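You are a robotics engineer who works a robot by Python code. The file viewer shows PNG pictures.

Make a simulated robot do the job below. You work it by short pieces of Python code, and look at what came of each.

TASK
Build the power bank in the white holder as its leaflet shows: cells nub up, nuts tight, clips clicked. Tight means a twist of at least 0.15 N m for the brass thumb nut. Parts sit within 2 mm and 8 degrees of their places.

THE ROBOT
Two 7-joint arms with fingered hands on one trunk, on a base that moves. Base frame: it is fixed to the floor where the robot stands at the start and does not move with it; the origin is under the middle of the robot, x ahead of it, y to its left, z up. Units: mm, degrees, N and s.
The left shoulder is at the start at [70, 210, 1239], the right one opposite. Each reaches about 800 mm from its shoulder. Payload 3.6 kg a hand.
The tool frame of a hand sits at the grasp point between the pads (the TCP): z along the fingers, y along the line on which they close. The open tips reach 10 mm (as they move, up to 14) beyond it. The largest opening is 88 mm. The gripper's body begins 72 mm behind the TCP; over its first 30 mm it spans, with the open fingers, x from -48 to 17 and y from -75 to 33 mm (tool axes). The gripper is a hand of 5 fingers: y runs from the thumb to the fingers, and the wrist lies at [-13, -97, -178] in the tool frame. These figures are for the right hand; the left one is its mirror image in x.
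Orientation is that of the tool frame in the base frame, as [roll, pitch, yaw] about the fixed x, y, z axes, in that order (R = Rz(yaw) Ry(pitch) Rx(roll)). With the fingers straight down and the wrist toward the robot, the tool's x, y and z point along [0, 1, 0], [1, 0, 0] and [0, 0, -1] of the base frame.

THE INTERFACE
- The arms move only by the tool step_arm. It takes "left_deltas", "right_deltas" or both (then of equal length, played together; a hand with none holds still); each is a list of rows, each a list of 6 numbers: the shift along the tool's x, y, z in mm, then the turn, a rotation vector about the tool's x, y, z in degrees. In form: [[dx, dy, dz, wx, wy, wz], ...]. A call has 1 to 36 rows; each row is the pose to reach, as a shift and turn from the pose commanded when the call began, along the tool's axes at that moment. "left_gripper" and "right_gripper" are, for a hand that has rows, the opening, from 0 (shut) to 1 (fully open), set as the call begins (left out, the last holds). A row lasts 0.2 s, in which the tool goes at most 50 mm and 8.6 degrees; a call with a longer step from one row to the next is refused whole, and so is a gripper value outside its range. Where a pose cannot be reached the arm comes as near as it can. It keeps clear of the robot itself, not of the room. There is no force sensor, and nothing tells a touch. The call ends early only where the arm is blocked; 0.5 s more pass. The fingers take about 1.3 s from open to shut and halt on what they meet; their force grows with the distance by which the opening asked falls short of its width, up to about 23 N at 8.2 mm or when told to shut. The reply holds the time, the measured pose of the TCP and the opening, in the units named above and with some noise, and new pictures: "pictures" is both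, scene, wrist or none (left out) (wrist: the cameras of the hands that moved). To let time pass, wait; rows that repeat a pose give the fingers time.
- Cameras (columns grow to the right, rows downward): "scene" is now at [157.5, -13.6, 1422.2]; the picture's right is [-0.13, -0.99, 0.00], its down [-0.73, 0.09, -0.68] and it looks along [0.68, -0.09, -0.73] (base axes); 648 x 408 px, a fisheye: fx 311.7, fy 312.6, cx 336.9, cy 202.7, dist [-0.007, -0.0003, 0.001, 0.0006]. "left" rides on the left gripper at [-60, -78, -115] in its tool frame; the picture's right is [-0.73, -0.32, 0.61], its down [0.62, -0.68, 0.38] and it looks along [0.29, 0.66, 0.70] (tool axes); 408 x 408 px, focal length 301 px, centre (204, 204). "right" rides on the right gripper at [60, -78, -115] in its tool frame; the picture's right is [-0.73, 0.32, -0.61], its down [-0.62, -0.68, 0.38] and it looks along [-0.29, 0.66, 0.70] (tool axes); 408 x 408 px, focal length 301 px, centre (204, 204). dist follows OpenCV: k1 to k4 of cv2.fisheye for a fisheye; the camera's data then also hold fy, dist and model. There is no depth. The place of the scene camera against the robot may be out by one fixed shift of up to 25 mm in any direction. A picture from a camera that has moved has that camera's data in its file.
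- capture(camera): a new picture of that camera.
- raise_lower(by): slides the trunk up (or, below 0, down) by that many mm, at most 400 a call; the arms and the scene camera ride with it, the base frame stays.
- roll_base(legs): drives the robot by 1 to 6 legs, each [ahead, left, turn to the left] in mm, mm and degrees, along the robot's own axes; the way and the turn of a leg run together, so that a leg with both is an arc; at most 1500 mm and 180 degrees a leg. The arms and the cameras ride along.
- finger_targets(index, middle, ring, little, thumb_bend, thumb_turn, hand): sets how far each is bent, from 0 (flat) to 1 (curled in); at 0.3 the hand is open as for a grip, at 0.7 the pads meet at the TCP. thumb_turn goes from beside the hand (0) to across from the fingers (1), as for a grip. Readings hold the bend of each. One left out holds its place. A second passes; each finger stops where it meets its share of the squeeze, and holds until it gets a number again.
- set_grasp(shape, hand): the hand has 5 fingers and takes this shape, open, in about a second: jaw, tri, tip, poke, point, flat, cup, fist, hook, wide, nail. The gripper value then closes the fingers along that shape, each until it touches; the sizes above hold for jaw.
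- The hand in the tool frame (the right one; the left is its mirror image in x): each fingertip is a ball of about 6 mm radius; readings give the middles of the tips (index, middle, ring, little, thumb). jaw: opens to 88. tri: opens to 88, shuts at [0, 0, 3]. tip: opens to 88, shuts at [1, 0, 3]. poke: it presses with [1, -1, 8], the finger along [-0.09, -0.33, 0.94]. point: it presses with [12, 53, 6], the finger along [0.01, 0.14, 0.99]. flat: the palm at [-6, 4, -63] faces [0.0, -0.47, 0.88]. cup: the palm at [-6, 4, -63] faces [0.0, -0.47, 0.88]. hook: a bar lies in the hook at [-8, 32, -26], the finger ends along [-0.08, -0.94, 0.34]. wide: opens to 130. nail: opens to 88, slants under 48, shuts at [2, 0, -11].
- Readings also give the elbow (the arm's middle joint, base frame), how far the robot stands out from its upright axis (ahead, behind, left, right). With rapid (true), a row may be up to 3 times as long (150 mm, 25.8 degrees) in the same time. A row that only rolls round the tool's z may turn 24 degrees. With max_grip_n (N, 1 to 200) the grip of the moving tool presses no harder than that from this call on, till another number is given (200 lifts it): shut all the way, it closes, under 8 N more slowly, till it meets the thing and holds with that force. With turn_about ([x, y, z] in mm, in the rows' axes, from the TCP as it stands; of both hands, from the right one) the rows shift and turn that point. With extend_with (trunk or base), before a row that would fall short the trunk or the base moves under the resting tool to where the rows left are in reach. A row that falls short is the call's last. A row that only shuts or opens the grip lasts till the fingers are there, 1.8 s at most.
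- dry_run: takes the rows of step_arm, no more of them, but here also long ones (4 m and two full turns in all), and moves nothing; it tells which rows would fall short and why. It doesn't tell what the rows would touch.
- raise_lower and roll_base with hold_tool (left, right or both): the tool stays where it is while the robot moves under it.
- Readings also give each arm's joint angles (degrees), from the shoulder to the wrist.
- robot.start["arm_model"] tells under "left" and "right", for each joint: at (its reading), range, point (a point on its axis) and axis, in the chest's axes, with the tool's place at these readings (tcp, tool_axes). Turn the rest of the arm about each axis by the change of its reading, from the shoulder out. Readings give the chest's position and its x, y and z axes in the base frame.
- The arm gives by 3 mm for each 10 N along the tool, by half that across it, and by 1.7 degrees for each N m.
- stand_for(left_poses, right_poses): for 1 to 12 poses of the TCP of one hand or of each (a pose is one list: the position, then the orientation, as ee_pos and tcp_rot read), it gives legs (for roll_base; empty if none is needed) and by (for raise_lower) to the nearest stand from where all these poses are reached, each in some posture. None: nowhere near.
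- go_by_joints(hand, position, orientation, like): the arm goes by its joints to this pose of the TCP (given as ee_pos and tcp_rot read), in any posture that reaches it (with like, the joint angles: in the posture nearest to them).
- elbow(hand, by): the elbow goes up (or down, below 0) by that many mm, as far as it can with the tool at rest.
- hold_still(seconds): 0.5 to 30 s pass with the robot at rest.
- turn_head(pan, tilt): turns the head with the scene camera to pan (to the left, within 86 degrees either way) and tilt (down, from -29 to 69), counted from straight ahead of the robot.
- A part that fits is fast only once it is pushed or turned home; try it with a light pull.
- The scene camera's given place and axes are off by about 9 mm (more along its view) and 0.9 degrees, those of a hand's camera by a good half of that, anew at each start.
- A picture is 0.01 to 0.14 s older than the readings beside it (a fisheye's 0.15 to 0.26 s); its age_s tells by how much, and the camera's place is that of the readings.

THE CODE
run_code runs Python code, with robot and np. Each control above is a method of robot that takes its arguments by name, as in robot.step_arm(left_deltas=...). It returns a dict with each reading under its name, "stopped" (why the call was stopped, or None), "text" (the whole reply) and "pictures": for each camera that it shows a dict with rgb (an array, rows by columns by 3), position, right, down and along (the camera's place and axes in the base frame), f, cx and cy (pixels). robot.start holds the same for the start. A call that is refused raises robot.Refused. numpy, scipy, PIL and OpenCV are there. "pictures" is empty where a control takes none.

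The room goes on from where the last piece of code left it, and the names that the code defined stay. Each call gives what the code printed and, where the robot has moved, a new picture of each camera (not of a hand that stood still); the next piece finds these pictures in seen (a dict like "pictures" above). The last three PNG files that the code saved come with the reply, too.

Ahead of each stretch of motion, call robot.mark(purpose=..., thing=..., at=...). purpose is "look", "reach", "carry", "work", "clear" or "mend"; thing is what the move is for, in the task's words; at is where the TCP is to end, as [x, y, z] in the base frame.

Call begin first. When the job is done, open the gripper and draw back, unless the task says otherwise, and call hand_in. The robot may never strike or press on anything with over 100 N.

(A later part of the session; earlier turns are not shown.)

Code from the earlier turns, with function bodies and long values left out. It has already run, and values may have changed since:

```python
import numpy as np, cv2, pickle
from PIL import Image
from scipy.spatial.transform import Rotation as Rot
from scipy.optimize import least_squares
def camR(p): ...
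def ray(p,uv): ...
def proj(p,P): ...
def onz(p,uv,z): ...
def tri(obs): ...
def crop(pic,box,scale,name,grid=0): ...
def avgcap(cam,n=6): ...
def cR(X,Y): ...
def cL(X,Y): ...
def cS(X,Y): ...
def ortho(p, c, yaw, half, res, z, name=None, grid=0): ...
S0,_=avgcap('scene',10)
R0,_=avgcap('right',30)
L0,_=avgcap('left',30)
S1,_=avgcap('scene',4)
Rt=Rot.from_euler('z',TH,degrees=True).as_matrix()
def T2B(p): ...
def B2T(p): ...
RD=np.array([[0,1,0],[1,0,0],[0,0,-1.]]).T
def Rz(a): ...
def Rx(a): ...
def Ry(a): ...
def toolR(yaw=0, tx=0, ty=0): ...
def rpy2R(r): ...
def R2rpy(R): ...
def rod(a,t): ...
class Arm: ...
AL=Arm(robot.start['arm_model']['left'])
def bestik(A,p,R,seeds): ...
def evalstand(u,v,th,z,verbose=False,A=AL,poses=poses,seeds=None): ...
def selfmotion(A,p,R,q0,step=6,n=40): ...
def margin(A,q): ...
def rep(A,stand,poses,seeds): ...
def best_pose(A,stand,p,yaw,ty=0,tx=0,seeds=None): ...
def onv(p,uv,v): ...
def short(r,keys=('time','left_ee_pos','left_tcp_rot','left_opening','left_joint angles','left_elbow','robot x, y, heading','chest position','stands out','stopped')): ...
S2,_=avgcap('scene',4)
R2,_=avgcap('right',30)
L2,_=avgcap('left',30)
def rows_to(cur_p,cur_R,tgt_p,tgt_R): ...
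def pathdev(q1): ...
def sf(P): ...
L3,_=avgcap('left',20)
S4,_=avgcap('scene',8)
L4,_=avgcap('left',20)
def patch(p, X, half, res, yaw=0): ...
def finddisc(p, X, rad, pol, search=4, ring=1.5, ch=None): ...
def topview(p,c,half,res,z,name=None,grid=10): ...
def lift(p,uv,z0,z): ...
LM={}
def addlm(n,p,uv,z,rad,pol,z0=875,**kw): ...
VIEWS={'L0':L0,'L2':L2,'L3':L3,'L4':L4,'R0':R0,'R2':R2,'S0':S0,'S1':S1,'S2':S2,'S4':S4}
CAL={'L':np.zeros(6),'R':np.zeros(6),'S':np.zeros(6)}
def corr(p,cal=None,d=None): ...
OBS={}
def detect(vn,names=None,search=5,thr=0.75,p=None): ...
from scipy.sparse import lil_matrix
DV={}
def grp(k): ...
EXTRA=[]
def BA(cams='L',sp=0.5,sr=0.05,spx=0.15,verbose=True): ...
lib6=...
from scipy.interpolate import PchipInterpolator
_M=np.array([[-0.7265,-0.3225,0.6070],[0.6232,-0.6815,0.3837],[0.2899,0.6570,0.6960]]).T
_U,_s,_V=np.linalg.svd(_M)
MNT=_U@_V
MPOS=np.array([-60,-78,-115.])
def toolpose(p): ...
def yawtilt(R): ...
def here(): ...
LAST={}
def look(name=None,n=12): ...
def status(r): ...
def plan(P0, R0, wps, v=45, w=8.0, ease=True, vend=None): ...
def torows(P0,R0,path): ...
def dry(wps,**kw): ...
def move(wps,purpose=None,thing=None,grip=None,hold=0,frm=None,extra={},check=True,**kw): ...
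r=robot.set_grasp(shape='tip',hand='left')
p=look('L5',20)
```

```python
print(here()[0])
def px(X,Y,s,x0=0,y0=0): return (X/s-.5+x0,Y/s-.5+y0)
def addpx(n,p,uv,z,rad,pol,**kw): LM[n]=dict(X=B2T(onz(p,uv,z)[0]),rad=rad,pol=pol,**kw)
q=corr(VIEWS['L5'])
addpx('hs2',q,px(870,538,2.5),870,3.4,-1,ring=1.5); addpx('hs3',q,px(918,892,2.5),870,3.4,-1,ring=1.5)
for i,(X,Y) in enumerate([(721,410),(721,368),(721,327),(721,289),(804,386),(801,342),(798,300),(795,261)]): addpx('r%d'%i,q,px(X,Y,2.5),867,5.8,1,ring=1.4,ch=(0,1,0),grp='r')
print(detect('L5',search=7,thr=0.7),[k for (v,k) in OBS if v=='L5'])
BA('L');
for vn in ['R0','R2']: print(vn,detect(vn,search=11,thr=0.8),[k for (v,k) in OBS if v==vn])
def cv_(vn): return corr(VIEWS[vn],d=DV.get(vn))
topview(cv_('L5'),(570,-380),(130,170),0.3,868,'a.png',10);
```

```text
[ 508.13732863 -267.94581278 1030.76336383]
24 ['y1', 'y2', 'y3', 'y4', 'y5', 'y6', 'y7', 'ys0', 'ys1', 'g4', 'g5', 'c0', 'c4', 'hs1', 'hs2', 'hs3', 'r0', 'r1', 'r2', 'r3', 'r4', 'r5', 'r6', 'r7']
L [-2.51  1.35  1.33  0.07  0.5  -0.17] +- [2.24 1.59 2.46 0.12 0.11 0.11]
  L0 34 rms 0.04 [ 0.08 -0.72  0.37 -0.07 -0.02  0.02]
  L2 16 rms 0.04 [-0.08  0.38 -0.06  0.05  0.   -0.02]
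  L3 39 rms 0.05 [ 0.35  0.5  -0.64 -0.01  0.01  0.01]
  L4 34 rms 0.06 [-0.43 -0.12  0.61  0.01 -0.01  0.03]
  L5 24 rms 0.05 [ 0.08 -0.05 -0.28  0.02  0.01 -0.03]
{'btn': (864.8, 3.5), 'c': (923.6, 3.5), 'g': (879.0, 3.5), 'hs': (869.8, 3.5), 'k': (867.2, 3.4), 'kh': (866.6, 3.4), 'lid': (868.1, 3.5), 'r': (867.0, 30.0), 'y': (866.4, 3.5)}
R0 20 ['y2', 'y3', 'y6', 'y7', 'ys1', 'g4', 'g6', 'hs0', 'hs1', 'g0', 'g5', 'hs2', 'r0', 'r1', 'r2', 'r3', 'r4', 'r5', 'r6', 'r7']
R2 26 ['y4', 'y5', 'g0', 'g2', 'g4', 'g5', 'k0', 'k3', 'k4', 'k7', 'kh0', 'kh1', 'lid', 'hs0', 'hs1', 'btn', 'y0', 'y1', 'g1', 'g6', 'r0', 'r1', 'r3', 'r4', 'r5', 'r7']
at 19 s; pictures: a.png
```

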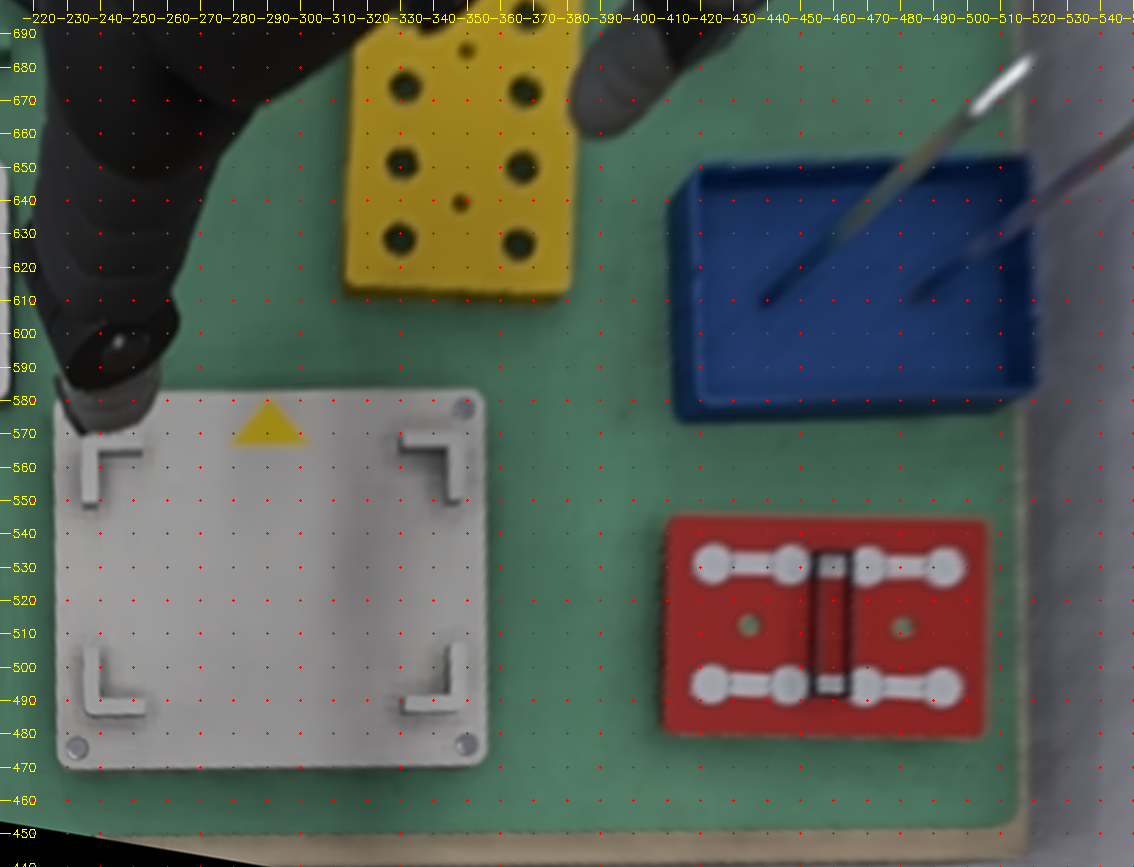

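```python
for k in list(OBS):
    if k[0][0]=='R': OBS.pop(k)
def mark(p,pts,box,scale,name,rad=None,grid=20,tool=False):
    c=np.ascontiguousarray(crop(p,box,scale,None,grid))
    for i,X in enumerate(pts):
        if tool: P,R=toolpose(p['raw']); XB=P+R@np.array(X)
        else: XB=T2B(X)
        uv=proj(p,XB)[0]; x,y=(uv[0]-box[0]+.5)*scale-.5,(uv[1]-box[1]+.5)*scale-.5
        if abs(x)>1e4 or abs(y)>1e4: continue
        cv2.circle(c,(int(x*16),int(y*16)),24,(0,255,255),-1,cv2.LINE_AA,4)
        if rad: cv2.circle(c,(int(x*16),int(y*16)),int(16*scale*rad*p['f']/((XB-p['position'])@p['along'])),(0,255,0),1,cv2.LINE_AA,4)
    if name: Image.fromarray(c).save(name)
    return c
def cv_(vn):
    q=corr(VIEWS[vn],d=DV.get(vn)); q['raw']=VIEWS[vn]; return q
X,e=tri([(cv_('L5'),px(487,347,2.5)),(cv_('L4'),px(988,72,2.5))]); print(B2T(X),e)
q=cv_('L5')
print(B2T(onz(q,[px(487,347,2.5),px(493,270,2.5)],X[2])),B2T(onz(q,[px(578,426,2.5),px(580,355,2.5)],864)))
crop(q,(180,95,265,200),9,'a.png',10)
q=corr(VIEWS['L5']); q['raw']=VIEWS['L5']
b=np.clip(q['rgb']**0.6*255**0.4*1.2,0,255); q['rgb']=b
mark(q,q['tips'],(120,160,290,380),4.5,'b.png',rad=6,tool=True);
```

```text
[ 612.09246507 -442.83765682  940.5218387 ] [array([ 0.1, -0.2]), array([-0.2,  0.2])]
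[[ 612.14783274 -442.56916073  940.5218387 ]
 [ 614.44203216 -489.68178089  940.5218387 ]] [[ 611.8519785  -441.88845903  864.        ]
 [ 613.19908421 -488.44681852  864.        ]]
at 19 s; pictures: a.png, b.png
```

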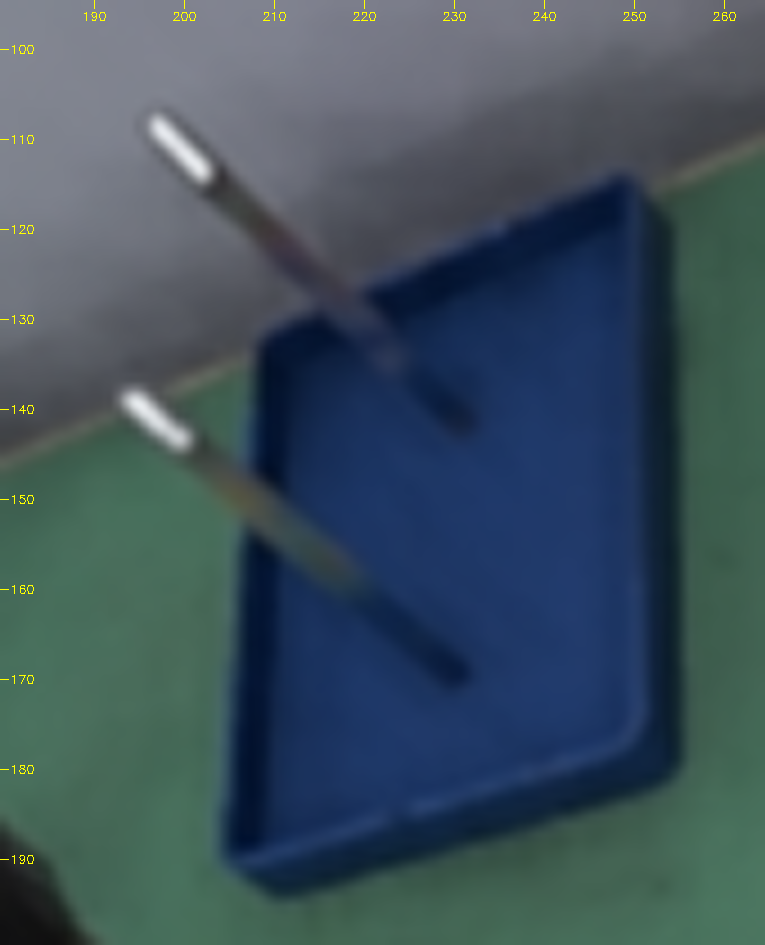

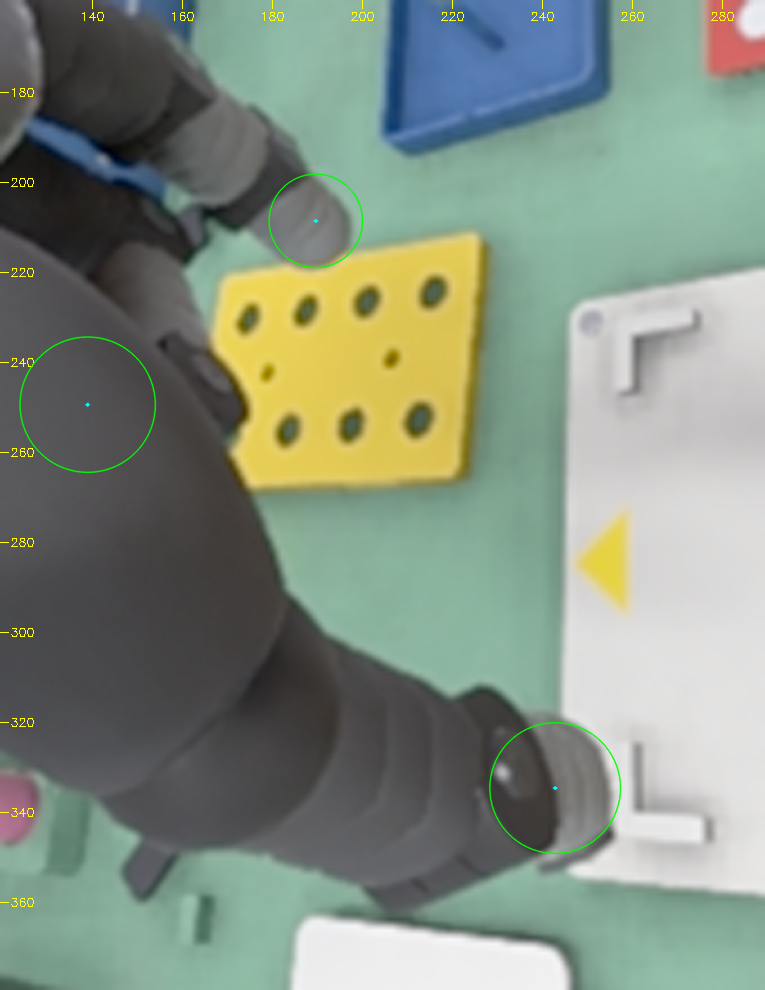

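```python
move([((590,-430,1000),toolR(-84)),((613,-463,968),toolR(-88.1))],'reach','blue base')
p=look('L6',20); print(detect('L6',search=4,thr=0.7),[k for (v,k) in OBS if v=='L6']); BA('L')
q=cv_('L6'); q['rgb']=np.clip(q['rgb']**0.7*255**0.3*1.1,0,255)
mark(q,[(612.1,-442.3,941),(613.8,-489,941),(612.1,-442.3,864),(613.8,-489,864)],(100,100,408,408),3.3,'a.png',rad=2);
```

```text
Traceback (most recent call last):
  File "code26", line 2, in <module>
    move([((590,-430,1000),toolR(-84)),((613,-463,968),toolR(-88.1))],'reach','blue base')
    ~~~~^^^^^^^^^^^^^^^^^^^^^^^^^^^^^^^^^^^^^^^^^^^^^^^^^^^^^^^^^^^^^^^^^^^^^^^^^^^^^^^^^^
RuntimeError: left hand would fall short: row 7 (row 7: the arm is stretched; short by 6.0 mm and 0.0 degrees; no clear posture reaches the last pose from here; it does with the base 100.0 mm ahead and 0.0 to the left; it does with the tool turned by [10.0, -28.0, 0.0] degrees about the base axes; with extend_with the robot looks for a place from which the rows are in reach)
left fingertips at the last pose, as now bent (base frame): [[739.0, -288.0, 965.0], [732.0, -247.0, 1007.0], [744.0, -239.0, 1014.0], [753.0, -235.0, 1020.0], [713.0, -216.0, 966.0]]
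at 19 s; pictures: scene
```

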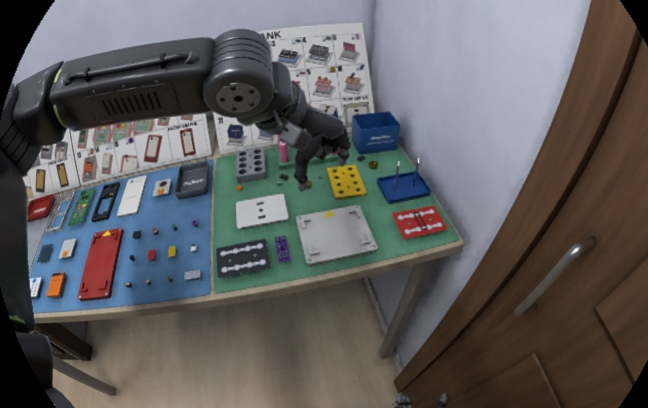

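```python
PP={'base':((613,-466,934),-88),'basehi':((613,-466,985),-88),'black':((510,-118,868),2),'blackhi':((510,-118,960),2),'hold':((527,-291,880),0),'holdhi':((527,-291,970),0),'red':((512,-455,868),0),'gray':((765,-146,872),-90),'cell':((808,-350,920),-30)}
for st in [(33,-147,18,1130),(60,-147,18,1130),(55,-180,18,1130),(60,-180,15,1130),(75,-180,15,1130),(75,-180,18,1130),(60,-180,18,1080)]:
    print(st,{k:int(best_pose(AL,st,p_,y_)[0]) for k,(p_,y_) in PP.items()})
```

```text
(33, -147, 18, 1130) {'base': -1, 'basehi': -1, 'black': 8, 'blackhi': 10, 'hold': 15, 'holdhi': 17, 'red': 5, 'gray': -1, 'cell': -1}
(60, -147, 18, 1130) {'base': 14, 'basehi': 13, 'black': 6, 'blackhi': 5, 'hold': 15, 'holdhi': 17, 'red': 4, 'gray': 10, 'cell': -1}
(55, -180, 18, 1130) {'base': 23, 'basehi': 23, 'black': 5, 'blackhi': 2, 'hold': 14, 'holdhi': 17, 'red': 7, 'gray': 6, 'cell': -1}
(60, -180, 15, 1130) {'base': 17, 'basehi': 17, 'black': 6, 'blackhi': 4, 'hold': 15, 'holdhi': 18, 'red': 6, 'gray': -1, 'cell': -1}
(75, -180, 15, 1130) {'base': 20, 'basehi': 20, 'black': 4, 'blackhi': 1, 'hold': 15, 'holdhi': 18, 'red': 5, 'gray': 14, 'cell': -1}
(75, -180, 18, 1130) {'base': 26, 'basehi': 25, 'black': 1, 'blackhi': -1, 'hold': 14, 'holdhi': 17, 'red': 7, 'gray': 17, 'cell': -1}
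(60, -180, 18, 1080) {'base': 24, 'basehi': 22, 'black': 2, 'blackhi': 2, 'hold': 16, 'holdhi': 17, 'red': 8, 'gray': 10, 'cell': -1}
at 19 s; pictures: none, as the robot has not moved
```

```python
robot.mark(purpose='reach',thing='blue base',at=T2B([613,-463,968]).round().tolist())
r=robot.roll_base(legs=[[30,2,0]]); status(r); print(B2T(r['chest position']))
p=look('L5b',12); detect('L5b',search=4,thr=0.7)
move([((595,-430,1000),toolR(-84)),((613,-463,968),toolR(-88.1))],'reach','blue base')
p=look('L6',20); print(detect('L6',search=4,thr=0.7),[k for (v,k) in OBS if v=='L6']); BA('L')
q=cv_('L6'); q['rgb']=np.clip(q['rgb']**0.7*255**0.3*1.1,0,255)
mark(q,[(612.1,-442.3,941),(613.8,-489,941),(612.1,-442.3,864),(613.8,-489,864)],(100,100,408,408),3.3,'a.png',rad=2);
```

```text
t=20.4 TCP [ 538.8 -279.1 1029.2] yaw/tilt [-59.88   0.07  -0.19] read [ 0.4  2.5 -0.3] open 63.6 q [115, 37, -105, 113, 86, -52, 40] chz 1128.6 
[  64.16558674 -154.27921921 1128.6       ]
t=22.3 TCP [ 610.7 -461.3  970.2] yaw/tilt [-87.88  -0.16   0.13] read [2.8 0.4 0.5] open 63.6 q [92, -2, -90, 45, 108, -58, -27] chz 1127.8 
2 ['r2', 'r3']
L [-0.99  1.54 -0.32  0.08  0.54 -0.13] +- [2.15 1.48 2.37 0.1  0.1  0.1 ]
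  L0 34 rms 0.04 [ 0.18 -0.69  0.33 -0.07 -0.03  0.02]
  L2 16 rms 0.04 [ 0.05  0.45 -0.06  0.05 -0.   -0.02]
  L3 39 rms 0.06 [ 0.33  0.49 -0.71 -0.01  0.01 -0.  ]
  L4 34 rms 0.06 [-0.49 -0.13  0.54  0.01 -0.01  0.02]
  L5 24 rms 0.04 [ 0.39 -1.19 -0.39 -0.05 -0.01 -0.07]
  L5b 23 rms 0.07 [-0.75  1.04  0.39  0.07  0.03  0.05]
  L6 2 rms 0.05 [ 0.28  0.03 -0.11  0.01 -0.01  0.01]
{'btn': (864.7, 3.4), 'c': (923.4, 3.4), 'g': (878.9, 3.4), 'hs': (870.1, 3.4), 'k': (867.2, 3.4), 'kh': (866.7, 3.4), 'lid': (868.0, 3.4), 'r': (868.4, 3.5), 'y': (866.3, 3.4)}
at 22 s; pictures: scene, right, left, a.png
```

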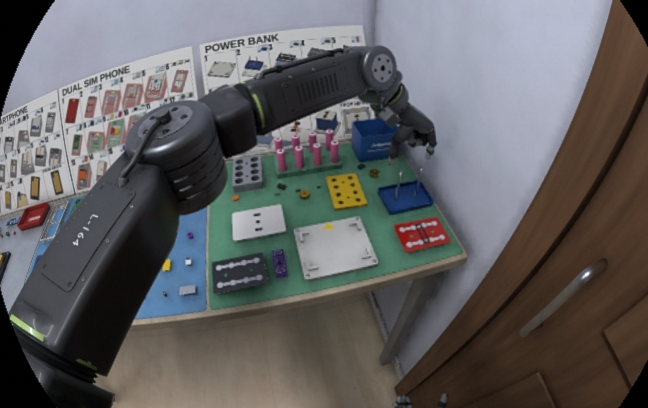

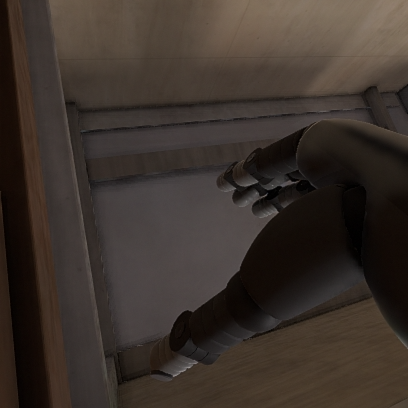

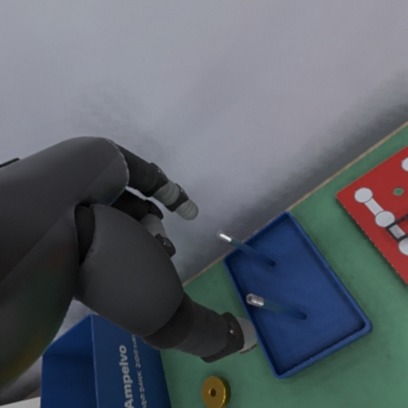

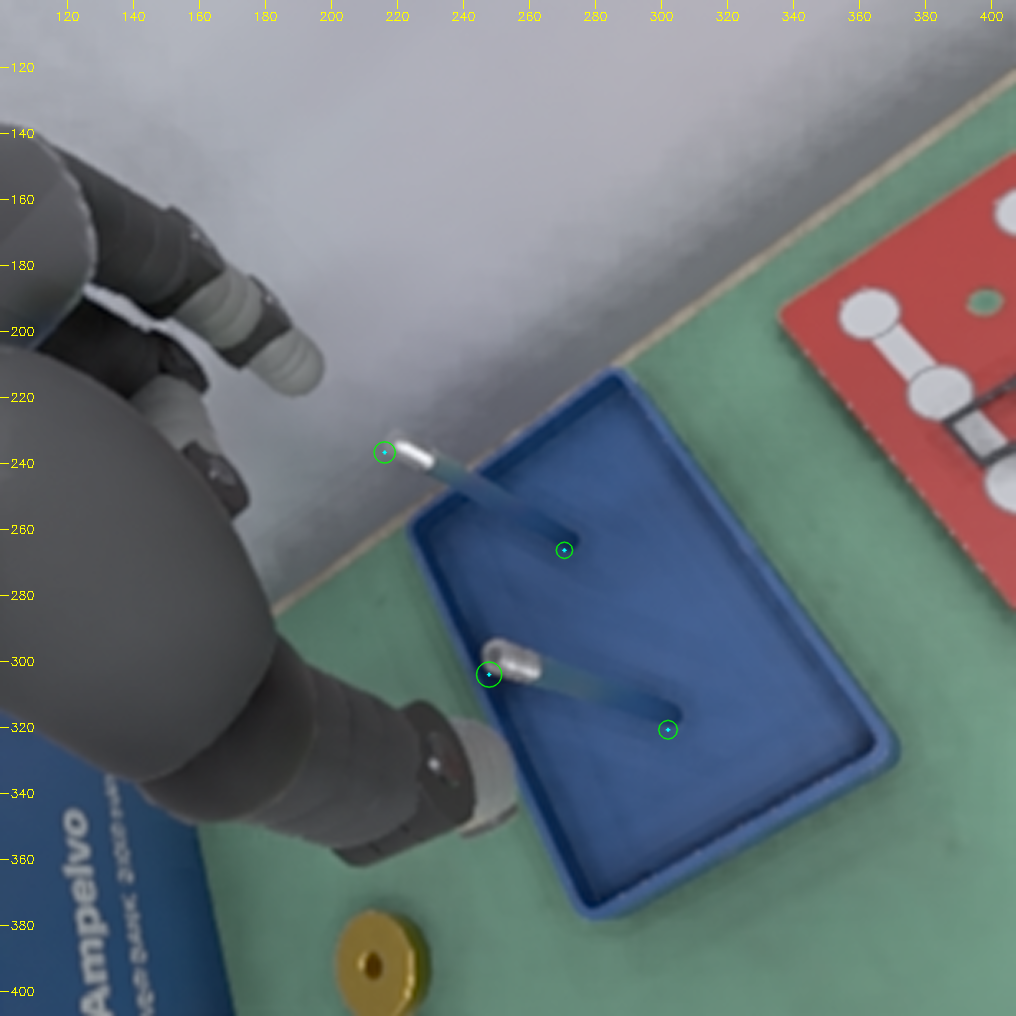

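```python
for v,sid in dict(L0=0,L2=1,L3=2,L4=3,L5=3,L5b=4,L6=4).items(): VIEWS[v]['stand']=sid
STAND={'cur':4}; DS={}
def look(name=None,n=12):
    p,_=avgcap('left',n); p['cam']='L'; p['tips']=np.array(LAST['r']['left_fingertips']); p['open']=LAST['r']['left_opening']; p['stand']=STAND['cur']; p['r']={k:v for k,v in LAST['r'].items() if k not in('pictures','text')}
    if name: VIEWS[name]=p
    return p
CEN=T2B([550,-280,900])
def corr(p,cal=None,d=None,ds=None):
    c=CAL[p['cam']] if cal is None else cal
    R=camR(p); q=dict(p); R2=R@Rot.from_rotvec(np.radians(c[3:6])).as_matrix(); pos=p['position']+R@c[:3]
    if d is not None: pos=pos+d[:3]; R2=Rot.from_rotvec(np.radians(d[3:])).as_matrix()@R2
    if ds is not None: Q=Rot.from_rotvec(np.radians(ds[3:])).as_matrix(); pos=CEN+Q@(pos-CEN)+ds[:3]; R2=Q@R2
    q['position']=pos; q['right'],q['down'],q['along']=R2.T; q['raw']=p
    return q
def cv_(vn): return corr(VIEWS[vn],d=DV.get(vn),ds=DS.get(VIEWS[vn].get('stand')))
def BA(sp=0.25,sr=0.04,spx=0.12,verbose=1,only=None):
    vs=[v for v in VIEWS if VIEWS[v]['cam']=='L' and any(o[0]==v for o in OBS) and (only is None or v in only)]
    ks=[k for k in LM if any((v,k) in OBS for v in vs)]
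    sts=sorted(set(VIEWS[v]['stand'] for v in vs)-{STAND['cur']}); DS.pop(STAND['cur'],None)
    gs=sorted(set(grp(k) for k in ks))
    x0=np.r_[CAL['L'],np.ravel([DS.get(s_,np.zeros(6)) for s_ in sts]),np.concatenate([DV.get(v,np.zeros(6)) for v in vs]),np.concatenate([LM[k]['X'][:2] for k in ks]),[np.mean([LM[k]['X'][2] for k in ks if grp(k)==g]) for g in gs]]
    iv=6+6*len(sts); ik=iv+6*len(vs); ig=ik+2*len(ks); gi=np.array([gs.index(grp(k)) for k in ks])
    idx={v:[i for i,k in enumerate(ks) if (v,k) in OBS] for v in vs}; uvs={v:np.array([OBS[(v,ks[i])] for i in idx[v]]) for v in vs}
    ww={v:np.array([LM[ks[i]].get('sd',1)*spx for i in idx[v]])[:,None] for v in vs}
    geo={v:{k:VIEWS[v][k] for k in ('position','right','down','along','f','cx','cy','cam')} for v in vs}
    def f(x,split=False):
        X=np.c_[x[ik:ig].reshape(-1,2),x[ig:][gi]]; XB=T2B(X); out=[]; sp_={}
        for j,v in enumerate(vs):
            d=x[iv+6*j:iv+6*j+6]; s_=VIEWS[v]['stand']; ds=x[6+6*sts.index(s_):12+6*sts.index(s_)] if s_ in sts else None
            q=corr(geo[v],x[:6],d,ds); e=(proj(q,XB[idx[v]])-uvs[v]); sp_[v]=e
            e=e/ww[v]; n=np.linalg.norm(e,axis=1,keepdims=True); e=e/np.sqrt(np.sqrt(1+(n/2)**2))
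            out+= [e.ravel(),d[:3]/sp,d[3:]/sr]
        out+=[x[:3]/3.5,x[3:6]/0.6,(x[6:iv].reshape(-1,6)/np.array([2,2,1,.08,.08,.15])).ravel(),(x[ig:]-x0[ig:])/30]
        for fn in EXTRA: out.append(fn(x[:6]))
        return (sp_,X) if split else np.concatenate(out)
    # sparsity
    r0=f(x0); Sp=lil_matrix((len(r0),len(x0)),dtype=int); row=0
    for j,v in enumerate(vs):
        s_=VIEWS[v]['stand']; n=2*len(idx[v])
        Sp[row:row+n,0:6]=1; Sp[row:row+n+6,iv+6*j:iv+6*j+6]=1
        if s_ in sts: Sp[row:row+n,6+6*sts.index(s_):12+6*sts.index(s_)]=1
        for a,i in enumerate(idx[v]): Sp[row+2*a:row+2*a+2,ik+2*i:ik+2*i+2]=1; Sp[row+2*a:row+2*a+2,ig+gi[i]]=1
        row+=n+6
    for i in list(range(iv))+list(range(ig,len(x0))): Sp[row,i]=1; row+=1
    Sp[row:,0:6]=1
    from scipy.optimize._numdiff import approx_derivative,group_columns
    Sp=Sp.tocsr(); grps=group_columns(Sp); x=x0.copy()
    for it in range(25):
        J=approx_derivative(f,x,method='2-point',abs_step=1e-4,sparsity=(Sp,grps)).toarray(); rr=f(x); H=J.T@J
        dx=-np.linalg.solve(H+1e-6*np.eye(len(x)),J.T@rr); a=1
        while (f(x+a*dx)**2).sum()>(rr**2).sum() and a>0.01: a/=2
        x+=a*dx
        if np.abs(a*dx).max()<2e-3: break
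    e,X=f(x,True); sd=np.sqrt(np.diag(np.linalg.inv(H+1e-6*np.eye(len(x)))))
    CAL['L']=x[:6]
    for i,s_ in enumerate(sts): DS[s_]=x[6+6*i:12+6*i]
    for j,v in enumerate(vs): DV[v]=x[iv+6*j:iv+6*j+6]
    for k,XX in zip(ks,X): LM[k]['X']=XX
    if verbose:
        print('CAL',CAL['L'].round(2),'+-',sd[:6].round(2),'tool',(MNT@CAL['L'][:3]).round(2))
        for v in (vs if verbose>1 else vs[-3:]): print(' ',v,len(idx[v]),'rms %.2f'%np.sqrt((e[v]**2).mean()),DV[v].round(2))
        if verbose>1: print({s_:DS[s_].round(2).tolist() for s_ in sts})
        print({g:round(float(x[ig+i]),1) for i,g in enumerate(gs)})
    return e
def detect(vn,names=None,search=3,thr=0.75):
    p=cv_(vn); got=[]
    for k in (names or list(LM)):
        l=LM[k]
        if (l.get('gone') and not names) or not l.get('rad'): continue
        uv,sc,Q=finddisc(p,l['X'],l['rad'],l['pol'],search,l.get('ring',1.5),l.get('ch'))
        if uv is not None and sc>thr: OBS[(vn,k)]=uv; got.append(k)
        else: OBS.pop((vn,k),None)
    return got
DV.clear(); BA()
q=cv_('L6'); addpx('nB',q,px(372,965,3.3,100,100),869,2.0,-1,ring=2.2,sd=2)
addpx('nA',cv_('L4'),px(694,446,2.5),869,2.0,-1,ring=2.2,sd=2)
addpx('rh1',q,px(985,301,3.3,100,100),868,3,1,ring=1.7,ch=(-1,1,0),grp='rh'); addpx('rh0',cv_('L5'),px(761,377,2.5),868,3,1,ring=1.7,ch=(-1,1,0),grp='rh')
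for v in ['L0','L2','L3','L4','L5','L5b','L6']: print(v,detect(v,['nA','nB','rh0','rh1'],search=4,thr=0.6))
LM['st0']=dict(X=np.array([612,-443,941.]),grp='st',sd=4); LM['st1']=dict(X=np.array([614,-489,941.]),grp='st',sd=4)
OBS[('L5','st0')]=np.array(px(130,397,9,180,95)); OBS[('L5','st1')]=np.array(px(157,124,9,180,95)); OBS[('L4','st0')]=np.array(px(988,74,2.5))
OBS[('L6','st0')]=np.array(px(496,653,3.3,100,100)); OBS[('L6','st1')]=np.array(px(397,445,3.3,100,100))
e=BA(verbose=2); print(LM['st0']['X'],LM['st1']['X'],[LM['hs%d'%i]['X'].round(1) for i in range(4)])
q=cv_('L6'); crop(q,(205,222,285,322),9,'a.png',10)
topview(q,(612,-466),(55,70),0.14,872,'b.png',10);
```

```text
CAL [-2.71  2.05  1.04  0.14  0.65 -0.08] +- [2.13 1.4  2.37 0.12 0.11 0.13] tool [ 3.54  0.16 -0.13]
  L5 24 rms 0.07 [ 0.06 -0.13 -0.28 -0.03  0.02 -0.04]
  L5b 23 rms 0.07 [-0.2   0.15  0.13  0.04  0.02  0.02]
  L6 2 rms 0.05 [ 0.09 -0.04 -0.02 -0.   -0.01  0.  ]
{'btn': 863.8, 'c': 922.8, 'g': 878.1, 'hs': 869.8, 'k': 866.3, 'kh': 866.0, 'lid': 867.2, 'r': 868.6, 'y': 865.9}
L0 ['nA']
L2 ['nA']
L3 ['nA', 'nB']
L4 ['nA', 'nB']
L5 ['rh0', 'rh1']
L5b ['nB', 'rh0', 'rh1']
L6 ['nB', 'rh1']
CAL [-2.84  1.82  1.15  0.15  0.7  -0.02] +- [2.08 1.37 2.31 0.11 0.1  0.12] tool [ 3.53  0.43 -0.23]
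  L0 35 rms 0.06 [ 0.04 -0.04  0.02 -0.01 -0.01 -0.  ]
  L2 17 rms 0.03 [ 0.03 -0.01 -0.02  0.01  0.   -0.01]
  L3 41 rms 0.06 [ 0.03 -0.02 -0.08 -0.01 -0.   -0.01]
  L4 37 rms 0.11 [-0.05  0.11  0.3   0.03 -0.02  0.03]
  L5 28 rms 0.12 [ 0.06 -0.14 -0.32 -0.03  0.02 -0.03]
  L5b 26 rms 0.06 [-0.22  0.13  0.03  0.04  0.03  0.02]
  L6 6 rms 0.09 [ 0.11 -0.03  0.08 -0.   -0.01  0.01]
{0: [2.38, -2.5, 0.24, -0.03, 0.01, -0.04], 1: [2.07, -0.34, -0.39, 0.04, 0.02, -0.14], 2: [1.89, -1.22, -1.22, -0.04, -0.02, -0.07], 3: [1.0, -2.27, -0.31, -0.0, -0.01, -0.07]}
{'btn': 863.6, 'c': 922.5, 'g': 877.9, 'hs': 869.5, 'k': 866.3, 'kh': 866.0, 'lid': 867.1, 'nA': 866.2, 'nB': 866.4, 'r': 867.9, 'rh': 867.3, 'st': 938.1, 'y': 865.6}
[ 612.20963901 -447.06670047  938.14110156] [ 613.45486318 -492.17039922  938.14110156] [array([ 575.2, -235.3,  869.5]), array([ 575.4, -350.9,  869.5]), array([ 475.6, -351.3,  869.5]), array([ 475.5, -235.6,  869.5])]
at 22 s; pictures: a.png, b.png
```

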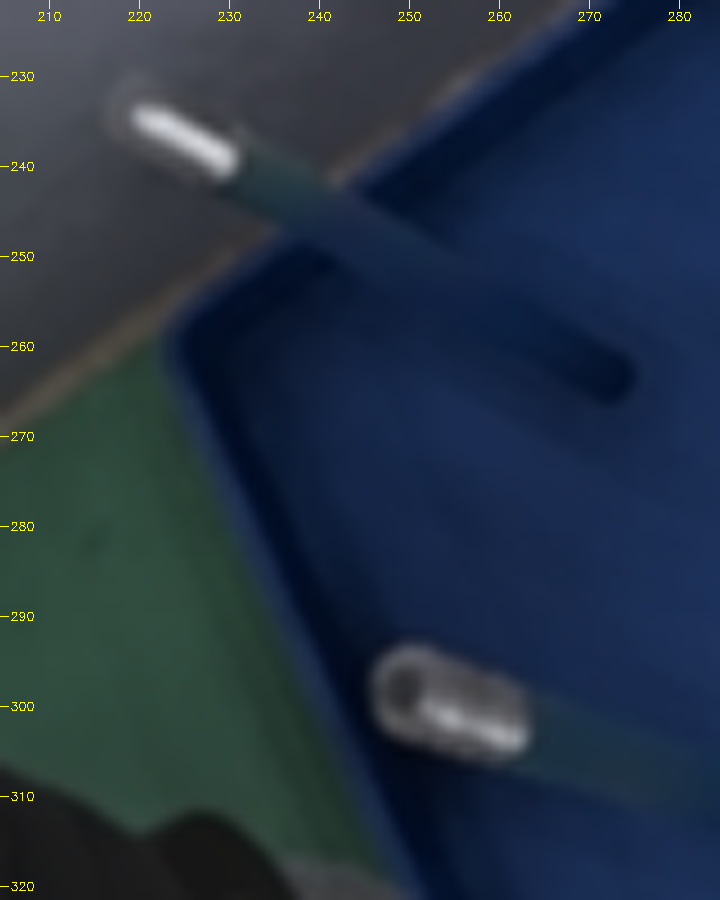

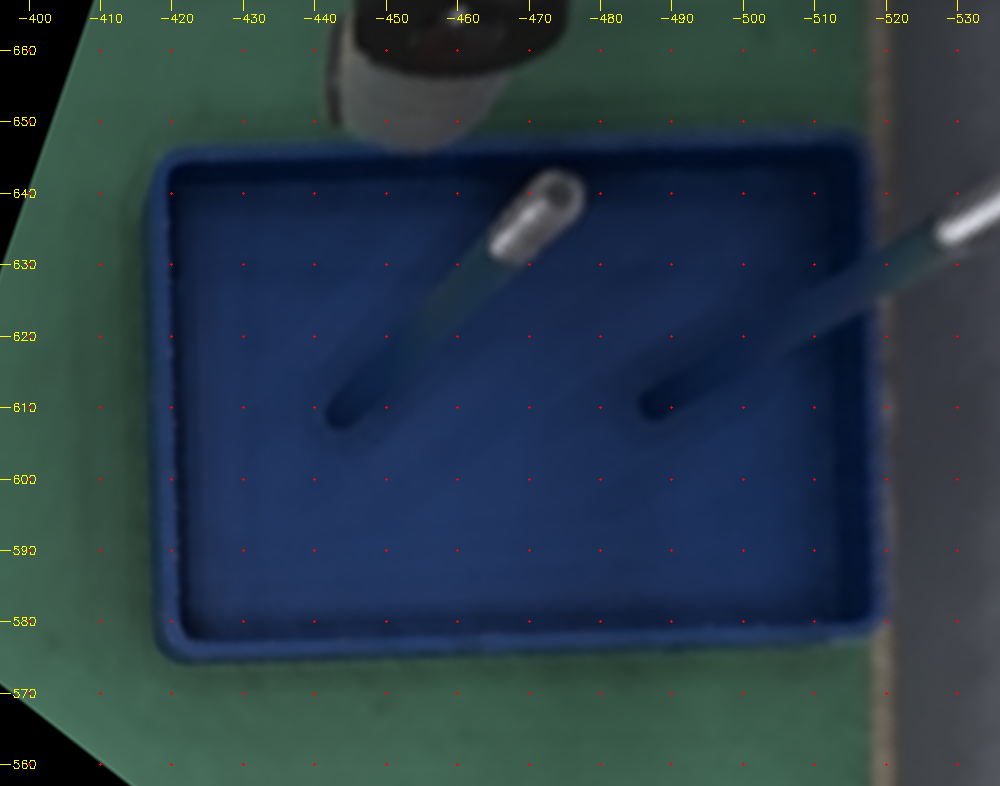

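```python
q=cv_('L6'); q['rgb']=np.clip(q['rgb']**0.7*255**0.3*1.1,0,255)
a=mark(q,q['tips'],(160,180,215,235),9,None,rad=6,tool=True,grid=10); b=mark(q,q['tips'],(215,305,270,360),9,None,rad=6,tool=True,grid=10)
Image.fromarray(np.hstack([a,b])).save('a.png')
def tippx(cal,tip):
    p=dict(position=MPOS,right=MNT[:,0],down=MNT[:,1],along=MNT[:,2],f=301.2,cx=204,cy=204,cam='L'); return proj(corr(p,cal),tip)[0]
for dz in (-3,0,3):
    c=CAL['L'].copy(); c[:3]+=MNT.T@[0,0,dz]; print(dz,tippx(c,q['tips'][0]),tippx(c,q['tips'][4]))
```

```text
-3 [192.45703418 210.1446311 ] [246.5039608  334.21922162]
0 [189.21019163 208.21578337] [242.88141683 333.62363105]
3 [185.8837412  206.23964307] [239.13414611 333.00753387]
at 22 s; pictures: a.png
```

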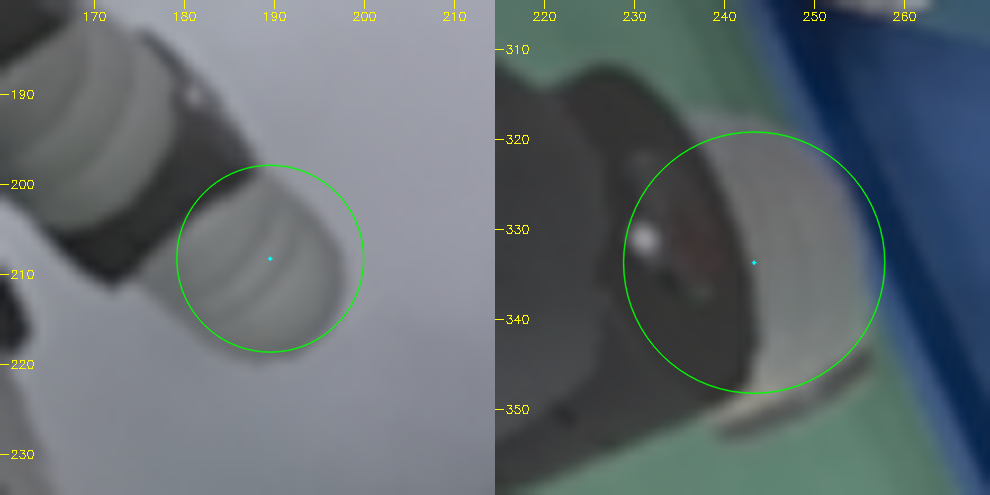

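```python
EXTRA[:]=[lambda c:(tippx(c,[-0.1,37.5,2.8])-[188.7,209.0])/1.5]
BA(verbose=0)
move([((612.8,-469.2,952),toolR(-88.4)),((612.8,-469.4,932),toolR(-88.4))],'reach','blue base',v=15)
p=look('L7',16); print(detect('L7'))
q=cv_('L7'); q['rgb']=np.clip(q['rgb']**0.7*255**0.3*1.1,0,255)
mark(q,[(612.2,-446.7,938),(613.5,-492.6,938),(612.2,-446.7,929),(613.5,-492.6,929)],(150,170,330,370),4.5,'a.png',rad=2.7);
```

```text
t=23.6 TCP [ 615.1 -472.   931.7] yaw/tilt [-88.47   0.12   0.2 ] read [-0.7  1.7  0.7] open 63.6 q [88, -6, -89, 38, 107, -56, -32] chz 1127.8 
['r2', 'r3']
at 24 s; pictures: scene, left, a.png
```

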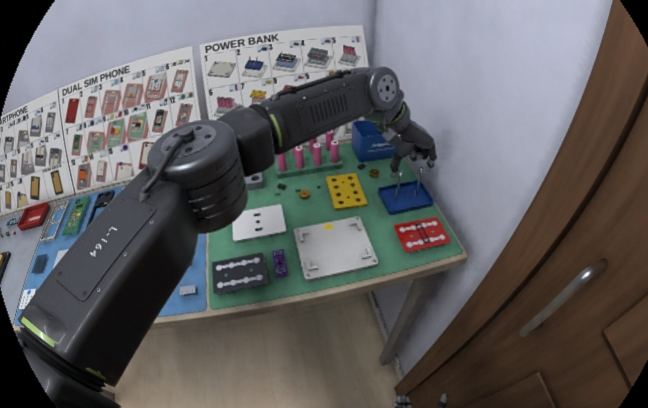

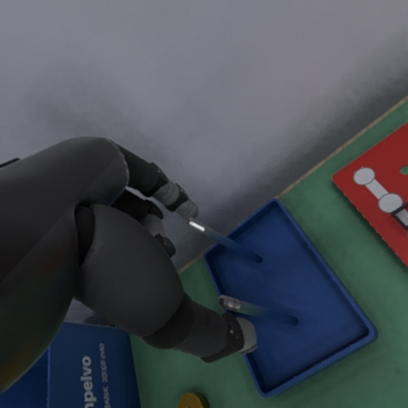

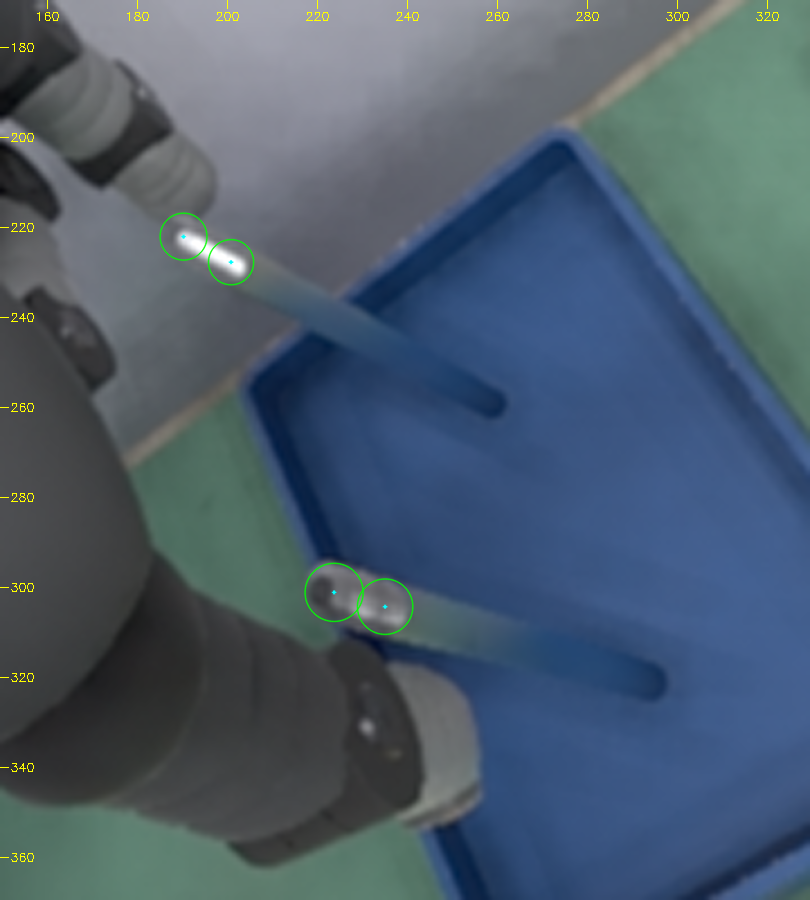

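```python
lib7=r'''
CMD={}
def status(r):
    LAST['r']=r; P,R=here()
    s=''
    if 'P' in CMD:
        s=' err %s rot %s'%((P-CMD['P']).round(1).tolist(),Rot.from_matrix(Rt.T@R@CMD['R'].T@Rt).as_rotvec(degrees=True).round(2).tolist())
    print('t=%.1f TCP'%r['time'],P.round(1).tolist(),'yaw/tilt',yawtilt(R).round(2).tolist(),s,'open',r['left_opening'],'q',np.round(r['left_joint angles']).astype(int).tolist(),'' if not r['stopped'] else 'STOPPED '+str(r['stopped']))
    return P,R
def go(wps,purpose=None,thing=None,grip=None,hold=0,extra={},check=True,off=None,**kw):
    # targets are commanded poses (table frame); off = expected (measured - commanded)
    off=CMD.get('off',np.zeros(3)) if off is None else np.array(off,float)
    wps=[(np.array(a[0],float)-off,)+tuple(a[1:]) for a in wps]
    P0,R0=CMD['P'],CMD['R']
    rows=torows(P0,R0,plan(P0,R0,wps,**kw)); rows+=[rows[-1]]*hold
    if check:
        d=robot.dry_run(left_deltas=rows)
        if 'fall short' in d['text']: raise RuntimeError(d['text'])
    if purpose: robot.mark(purpose=purpose,thing=thing,at=T2B(wps[-1][0]+off).round(1).tolist())
    a=dict(extra)
    if grip is not None: a['left_gripper']=float(np.clip(grip/88,0,1))
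    r=robot.step_arm(left_deltas=rows,**a)
    CMD['P'],CMD['R']=wps[-1][0].copy(),wps[-1][1].copy()
    return status(r)
def rel(ds,purpose=None,thing=None,yaw=0,**kw):
    # shifts (table frame, from the commanded pose); list of 3-vectors or one
    ds=np.atleast_2d(np.array(ds,float)); R=Rz(yaw)@CMD['R']; off=CMD.get('off',np.zeros(3))
    return go([(CMD['P']+off+d,R) for d in ds],purpose,thing,**kw)
def grip(w,purpose=None,thing=None,n=None,rows=1):
    if purpose: robot.mark(purpose=purpose,thing=thing,at=T2B(CMD['P']).round(1).tolist())
    a={} if n is None else {'max_grip_n':n}
    r=robot.step_arm(left_deltas=[[0,0,0,0,0,0]]*rows,left_gripper=float(np.clip(w/88,0,1)),**a); o=status(r)
    print('   tips',r['left_fingertips'][0],r['left_fingertips'][4],'bend',r['left_bend']); return o
def bright(q,g=0.7):
    q=dict(q); q['rgb']=np.clip(q['rgb']**g*255**(1-g)*1.1,0,255); return q
'''
exec(lib7); open('lib.py','a').write(lib7)
P,R=here(); CMD.update(P=np.array([615.1,-471.1,931.7]),R=R,off=np.zeros(3))
rel([-2.3,2.4,0],'reach','blue base')
```

```text
t=24.4 TCP [610.2, -469.6, 932.5] yaw/tilt [-88.51, 0.08, 0.06]  err [-2.6, -0.9, 0.8] rot [-0.15, 0.04, -0.04] open 63.6 q [89, -5, -92, 41, 109, -54, -31]
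at 24 s; pictures: scene, left
```

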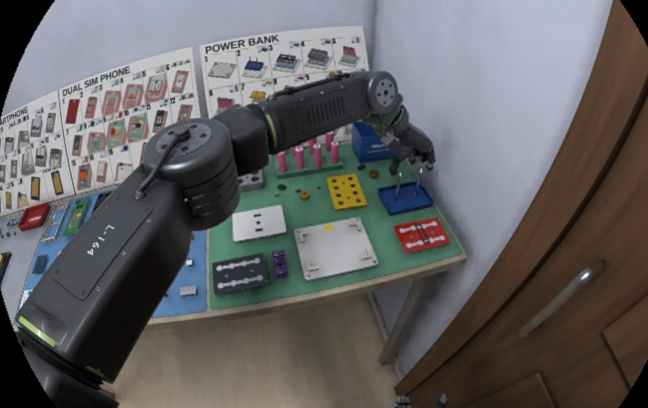

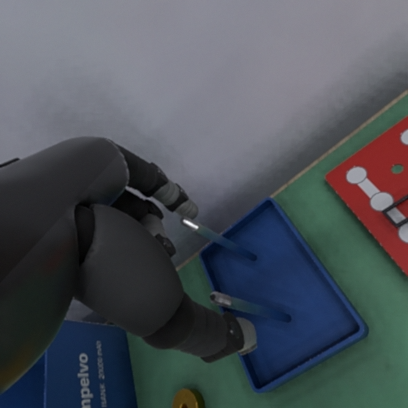

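```python
import time
for i in range(3): print(here()[0].round(2)); time.sleep(0.3)
p=look('L8',16); print(detect('L8'),LAST['r']['left_ee_pos'],B2T(LAST['r']['left_ee_pos']))
for v in ['L6','L7','L8']:
    q=corr(VIEWS[v])
    print(v,[ (finddisc(q,LM[k]['X'],LM[k]['rad'],LM[k]['pol'],5,LM[k]['ring'],LM[k].get('ch'))[2]-LM[k]['X']).round(2) for k in ['r2','r3']], VIEWS[v]['r']['chest position'],VIEWS[v]['r']['chest axes'],VIEWS[v]['r']['left_joint angles'])
print(LAST['r']['text'])
```

```text
[ 610.24 -469.61  932.5 ]
[ 610.24 -469.61  932.5 ]
[ 610.24 -469.61  932.5 ]
['r2', 'r3'] [725.3, -254.7, 931.7] [ 611.0946628  -466.36412072  931.7       ]
Traceback (most recent call last):
  File "code33", line 7, in <module>
    print(v,[ (finddisc(q,LM[k]['X'],LM[k]['rad'],LM[k]['pol'],5,LM[k]['ring'],LM[k].get('ch'))[2]-LM[k]['X']).round(2) for k in ['r2','r3']], VIEWS[v]['r']['chest position'],VIEWS[v]['r']['chest axes'],VIEWS[v]['r']['left_joint angles'])
                                                                                                                                               ~~~~~~~~^^^^^
KeyError: 'r'
at 24 s; pictures: none, as the robot has not moved
```

```python
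for v in ['L6','L7','L8']:
    q=corr(VIEWS[v])
    print(v,[ (finddisc(q,LM[k]['X'],LM[k]['rad'],LM[k]['pol'],5,LM[k]['ring'],LM[k].get('ch'))[2]-LM[k]['X']).round(2) for k in ['r2','r3']])
    if 'r' in VIEWS[v]:
        rr=VIEWS[v]['r']; C_=np.array(rr['chest axes']).T; pp,RR=AL.fk(np.array(rr['left_joint angles']))
        print('  ',rr['chest position'],rr['chest axes'],rr['left_joint angles'],'fk',B2T(rr['chest position']+C_@pp).round(1),'read',B2T(rr['left_ee_pos']).round(1),'cam',B2T(toolpose(VIEWS[v])[0]).round(1))
```

```text
L6 [array([-0.09,  0.22,  0.  ]), array([-0.12,  0.13,  0.  ])]
L7 [array([ 0.92, -0.15,  0.  ]), array([ 0.9 , -0.16,  0.  ])]
   [108.6, -128.7, 1127.8] [[1.0, 0.0015, -0.0016], [-0.0015, 1.0, 0.0008], [0.0016, -0.0008, 1.0]] [87.8, -6.4, -89.3, 37.8, 106.6, -56.3, -32.3] fk [ 612.  -469.9  932.1] read [ 614.3 -470.3  932.4] cam [ 615.1 -472.   931.7]
L8 [array([-1.4 , -1.79,  0.  ]), array([-1.45, -2.03,  0.  ])]
   [108.5, -129.2, 1130.9] [[1.0, 0.0015, -0.0016], [-0.0015, 1.0, 0.0008], [0.0016, -0.0008, 1.0]] [88.7, -4.7, -92.4, 41.2, 108.7, -54.4, -30.8] fk [ 609.3 -467.   933.1] read [ 611.1 -466.4  931.7] cam [ 610.2 -469.6  932.5]
at 24 s; pictures: none, as the robot has not moved
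```

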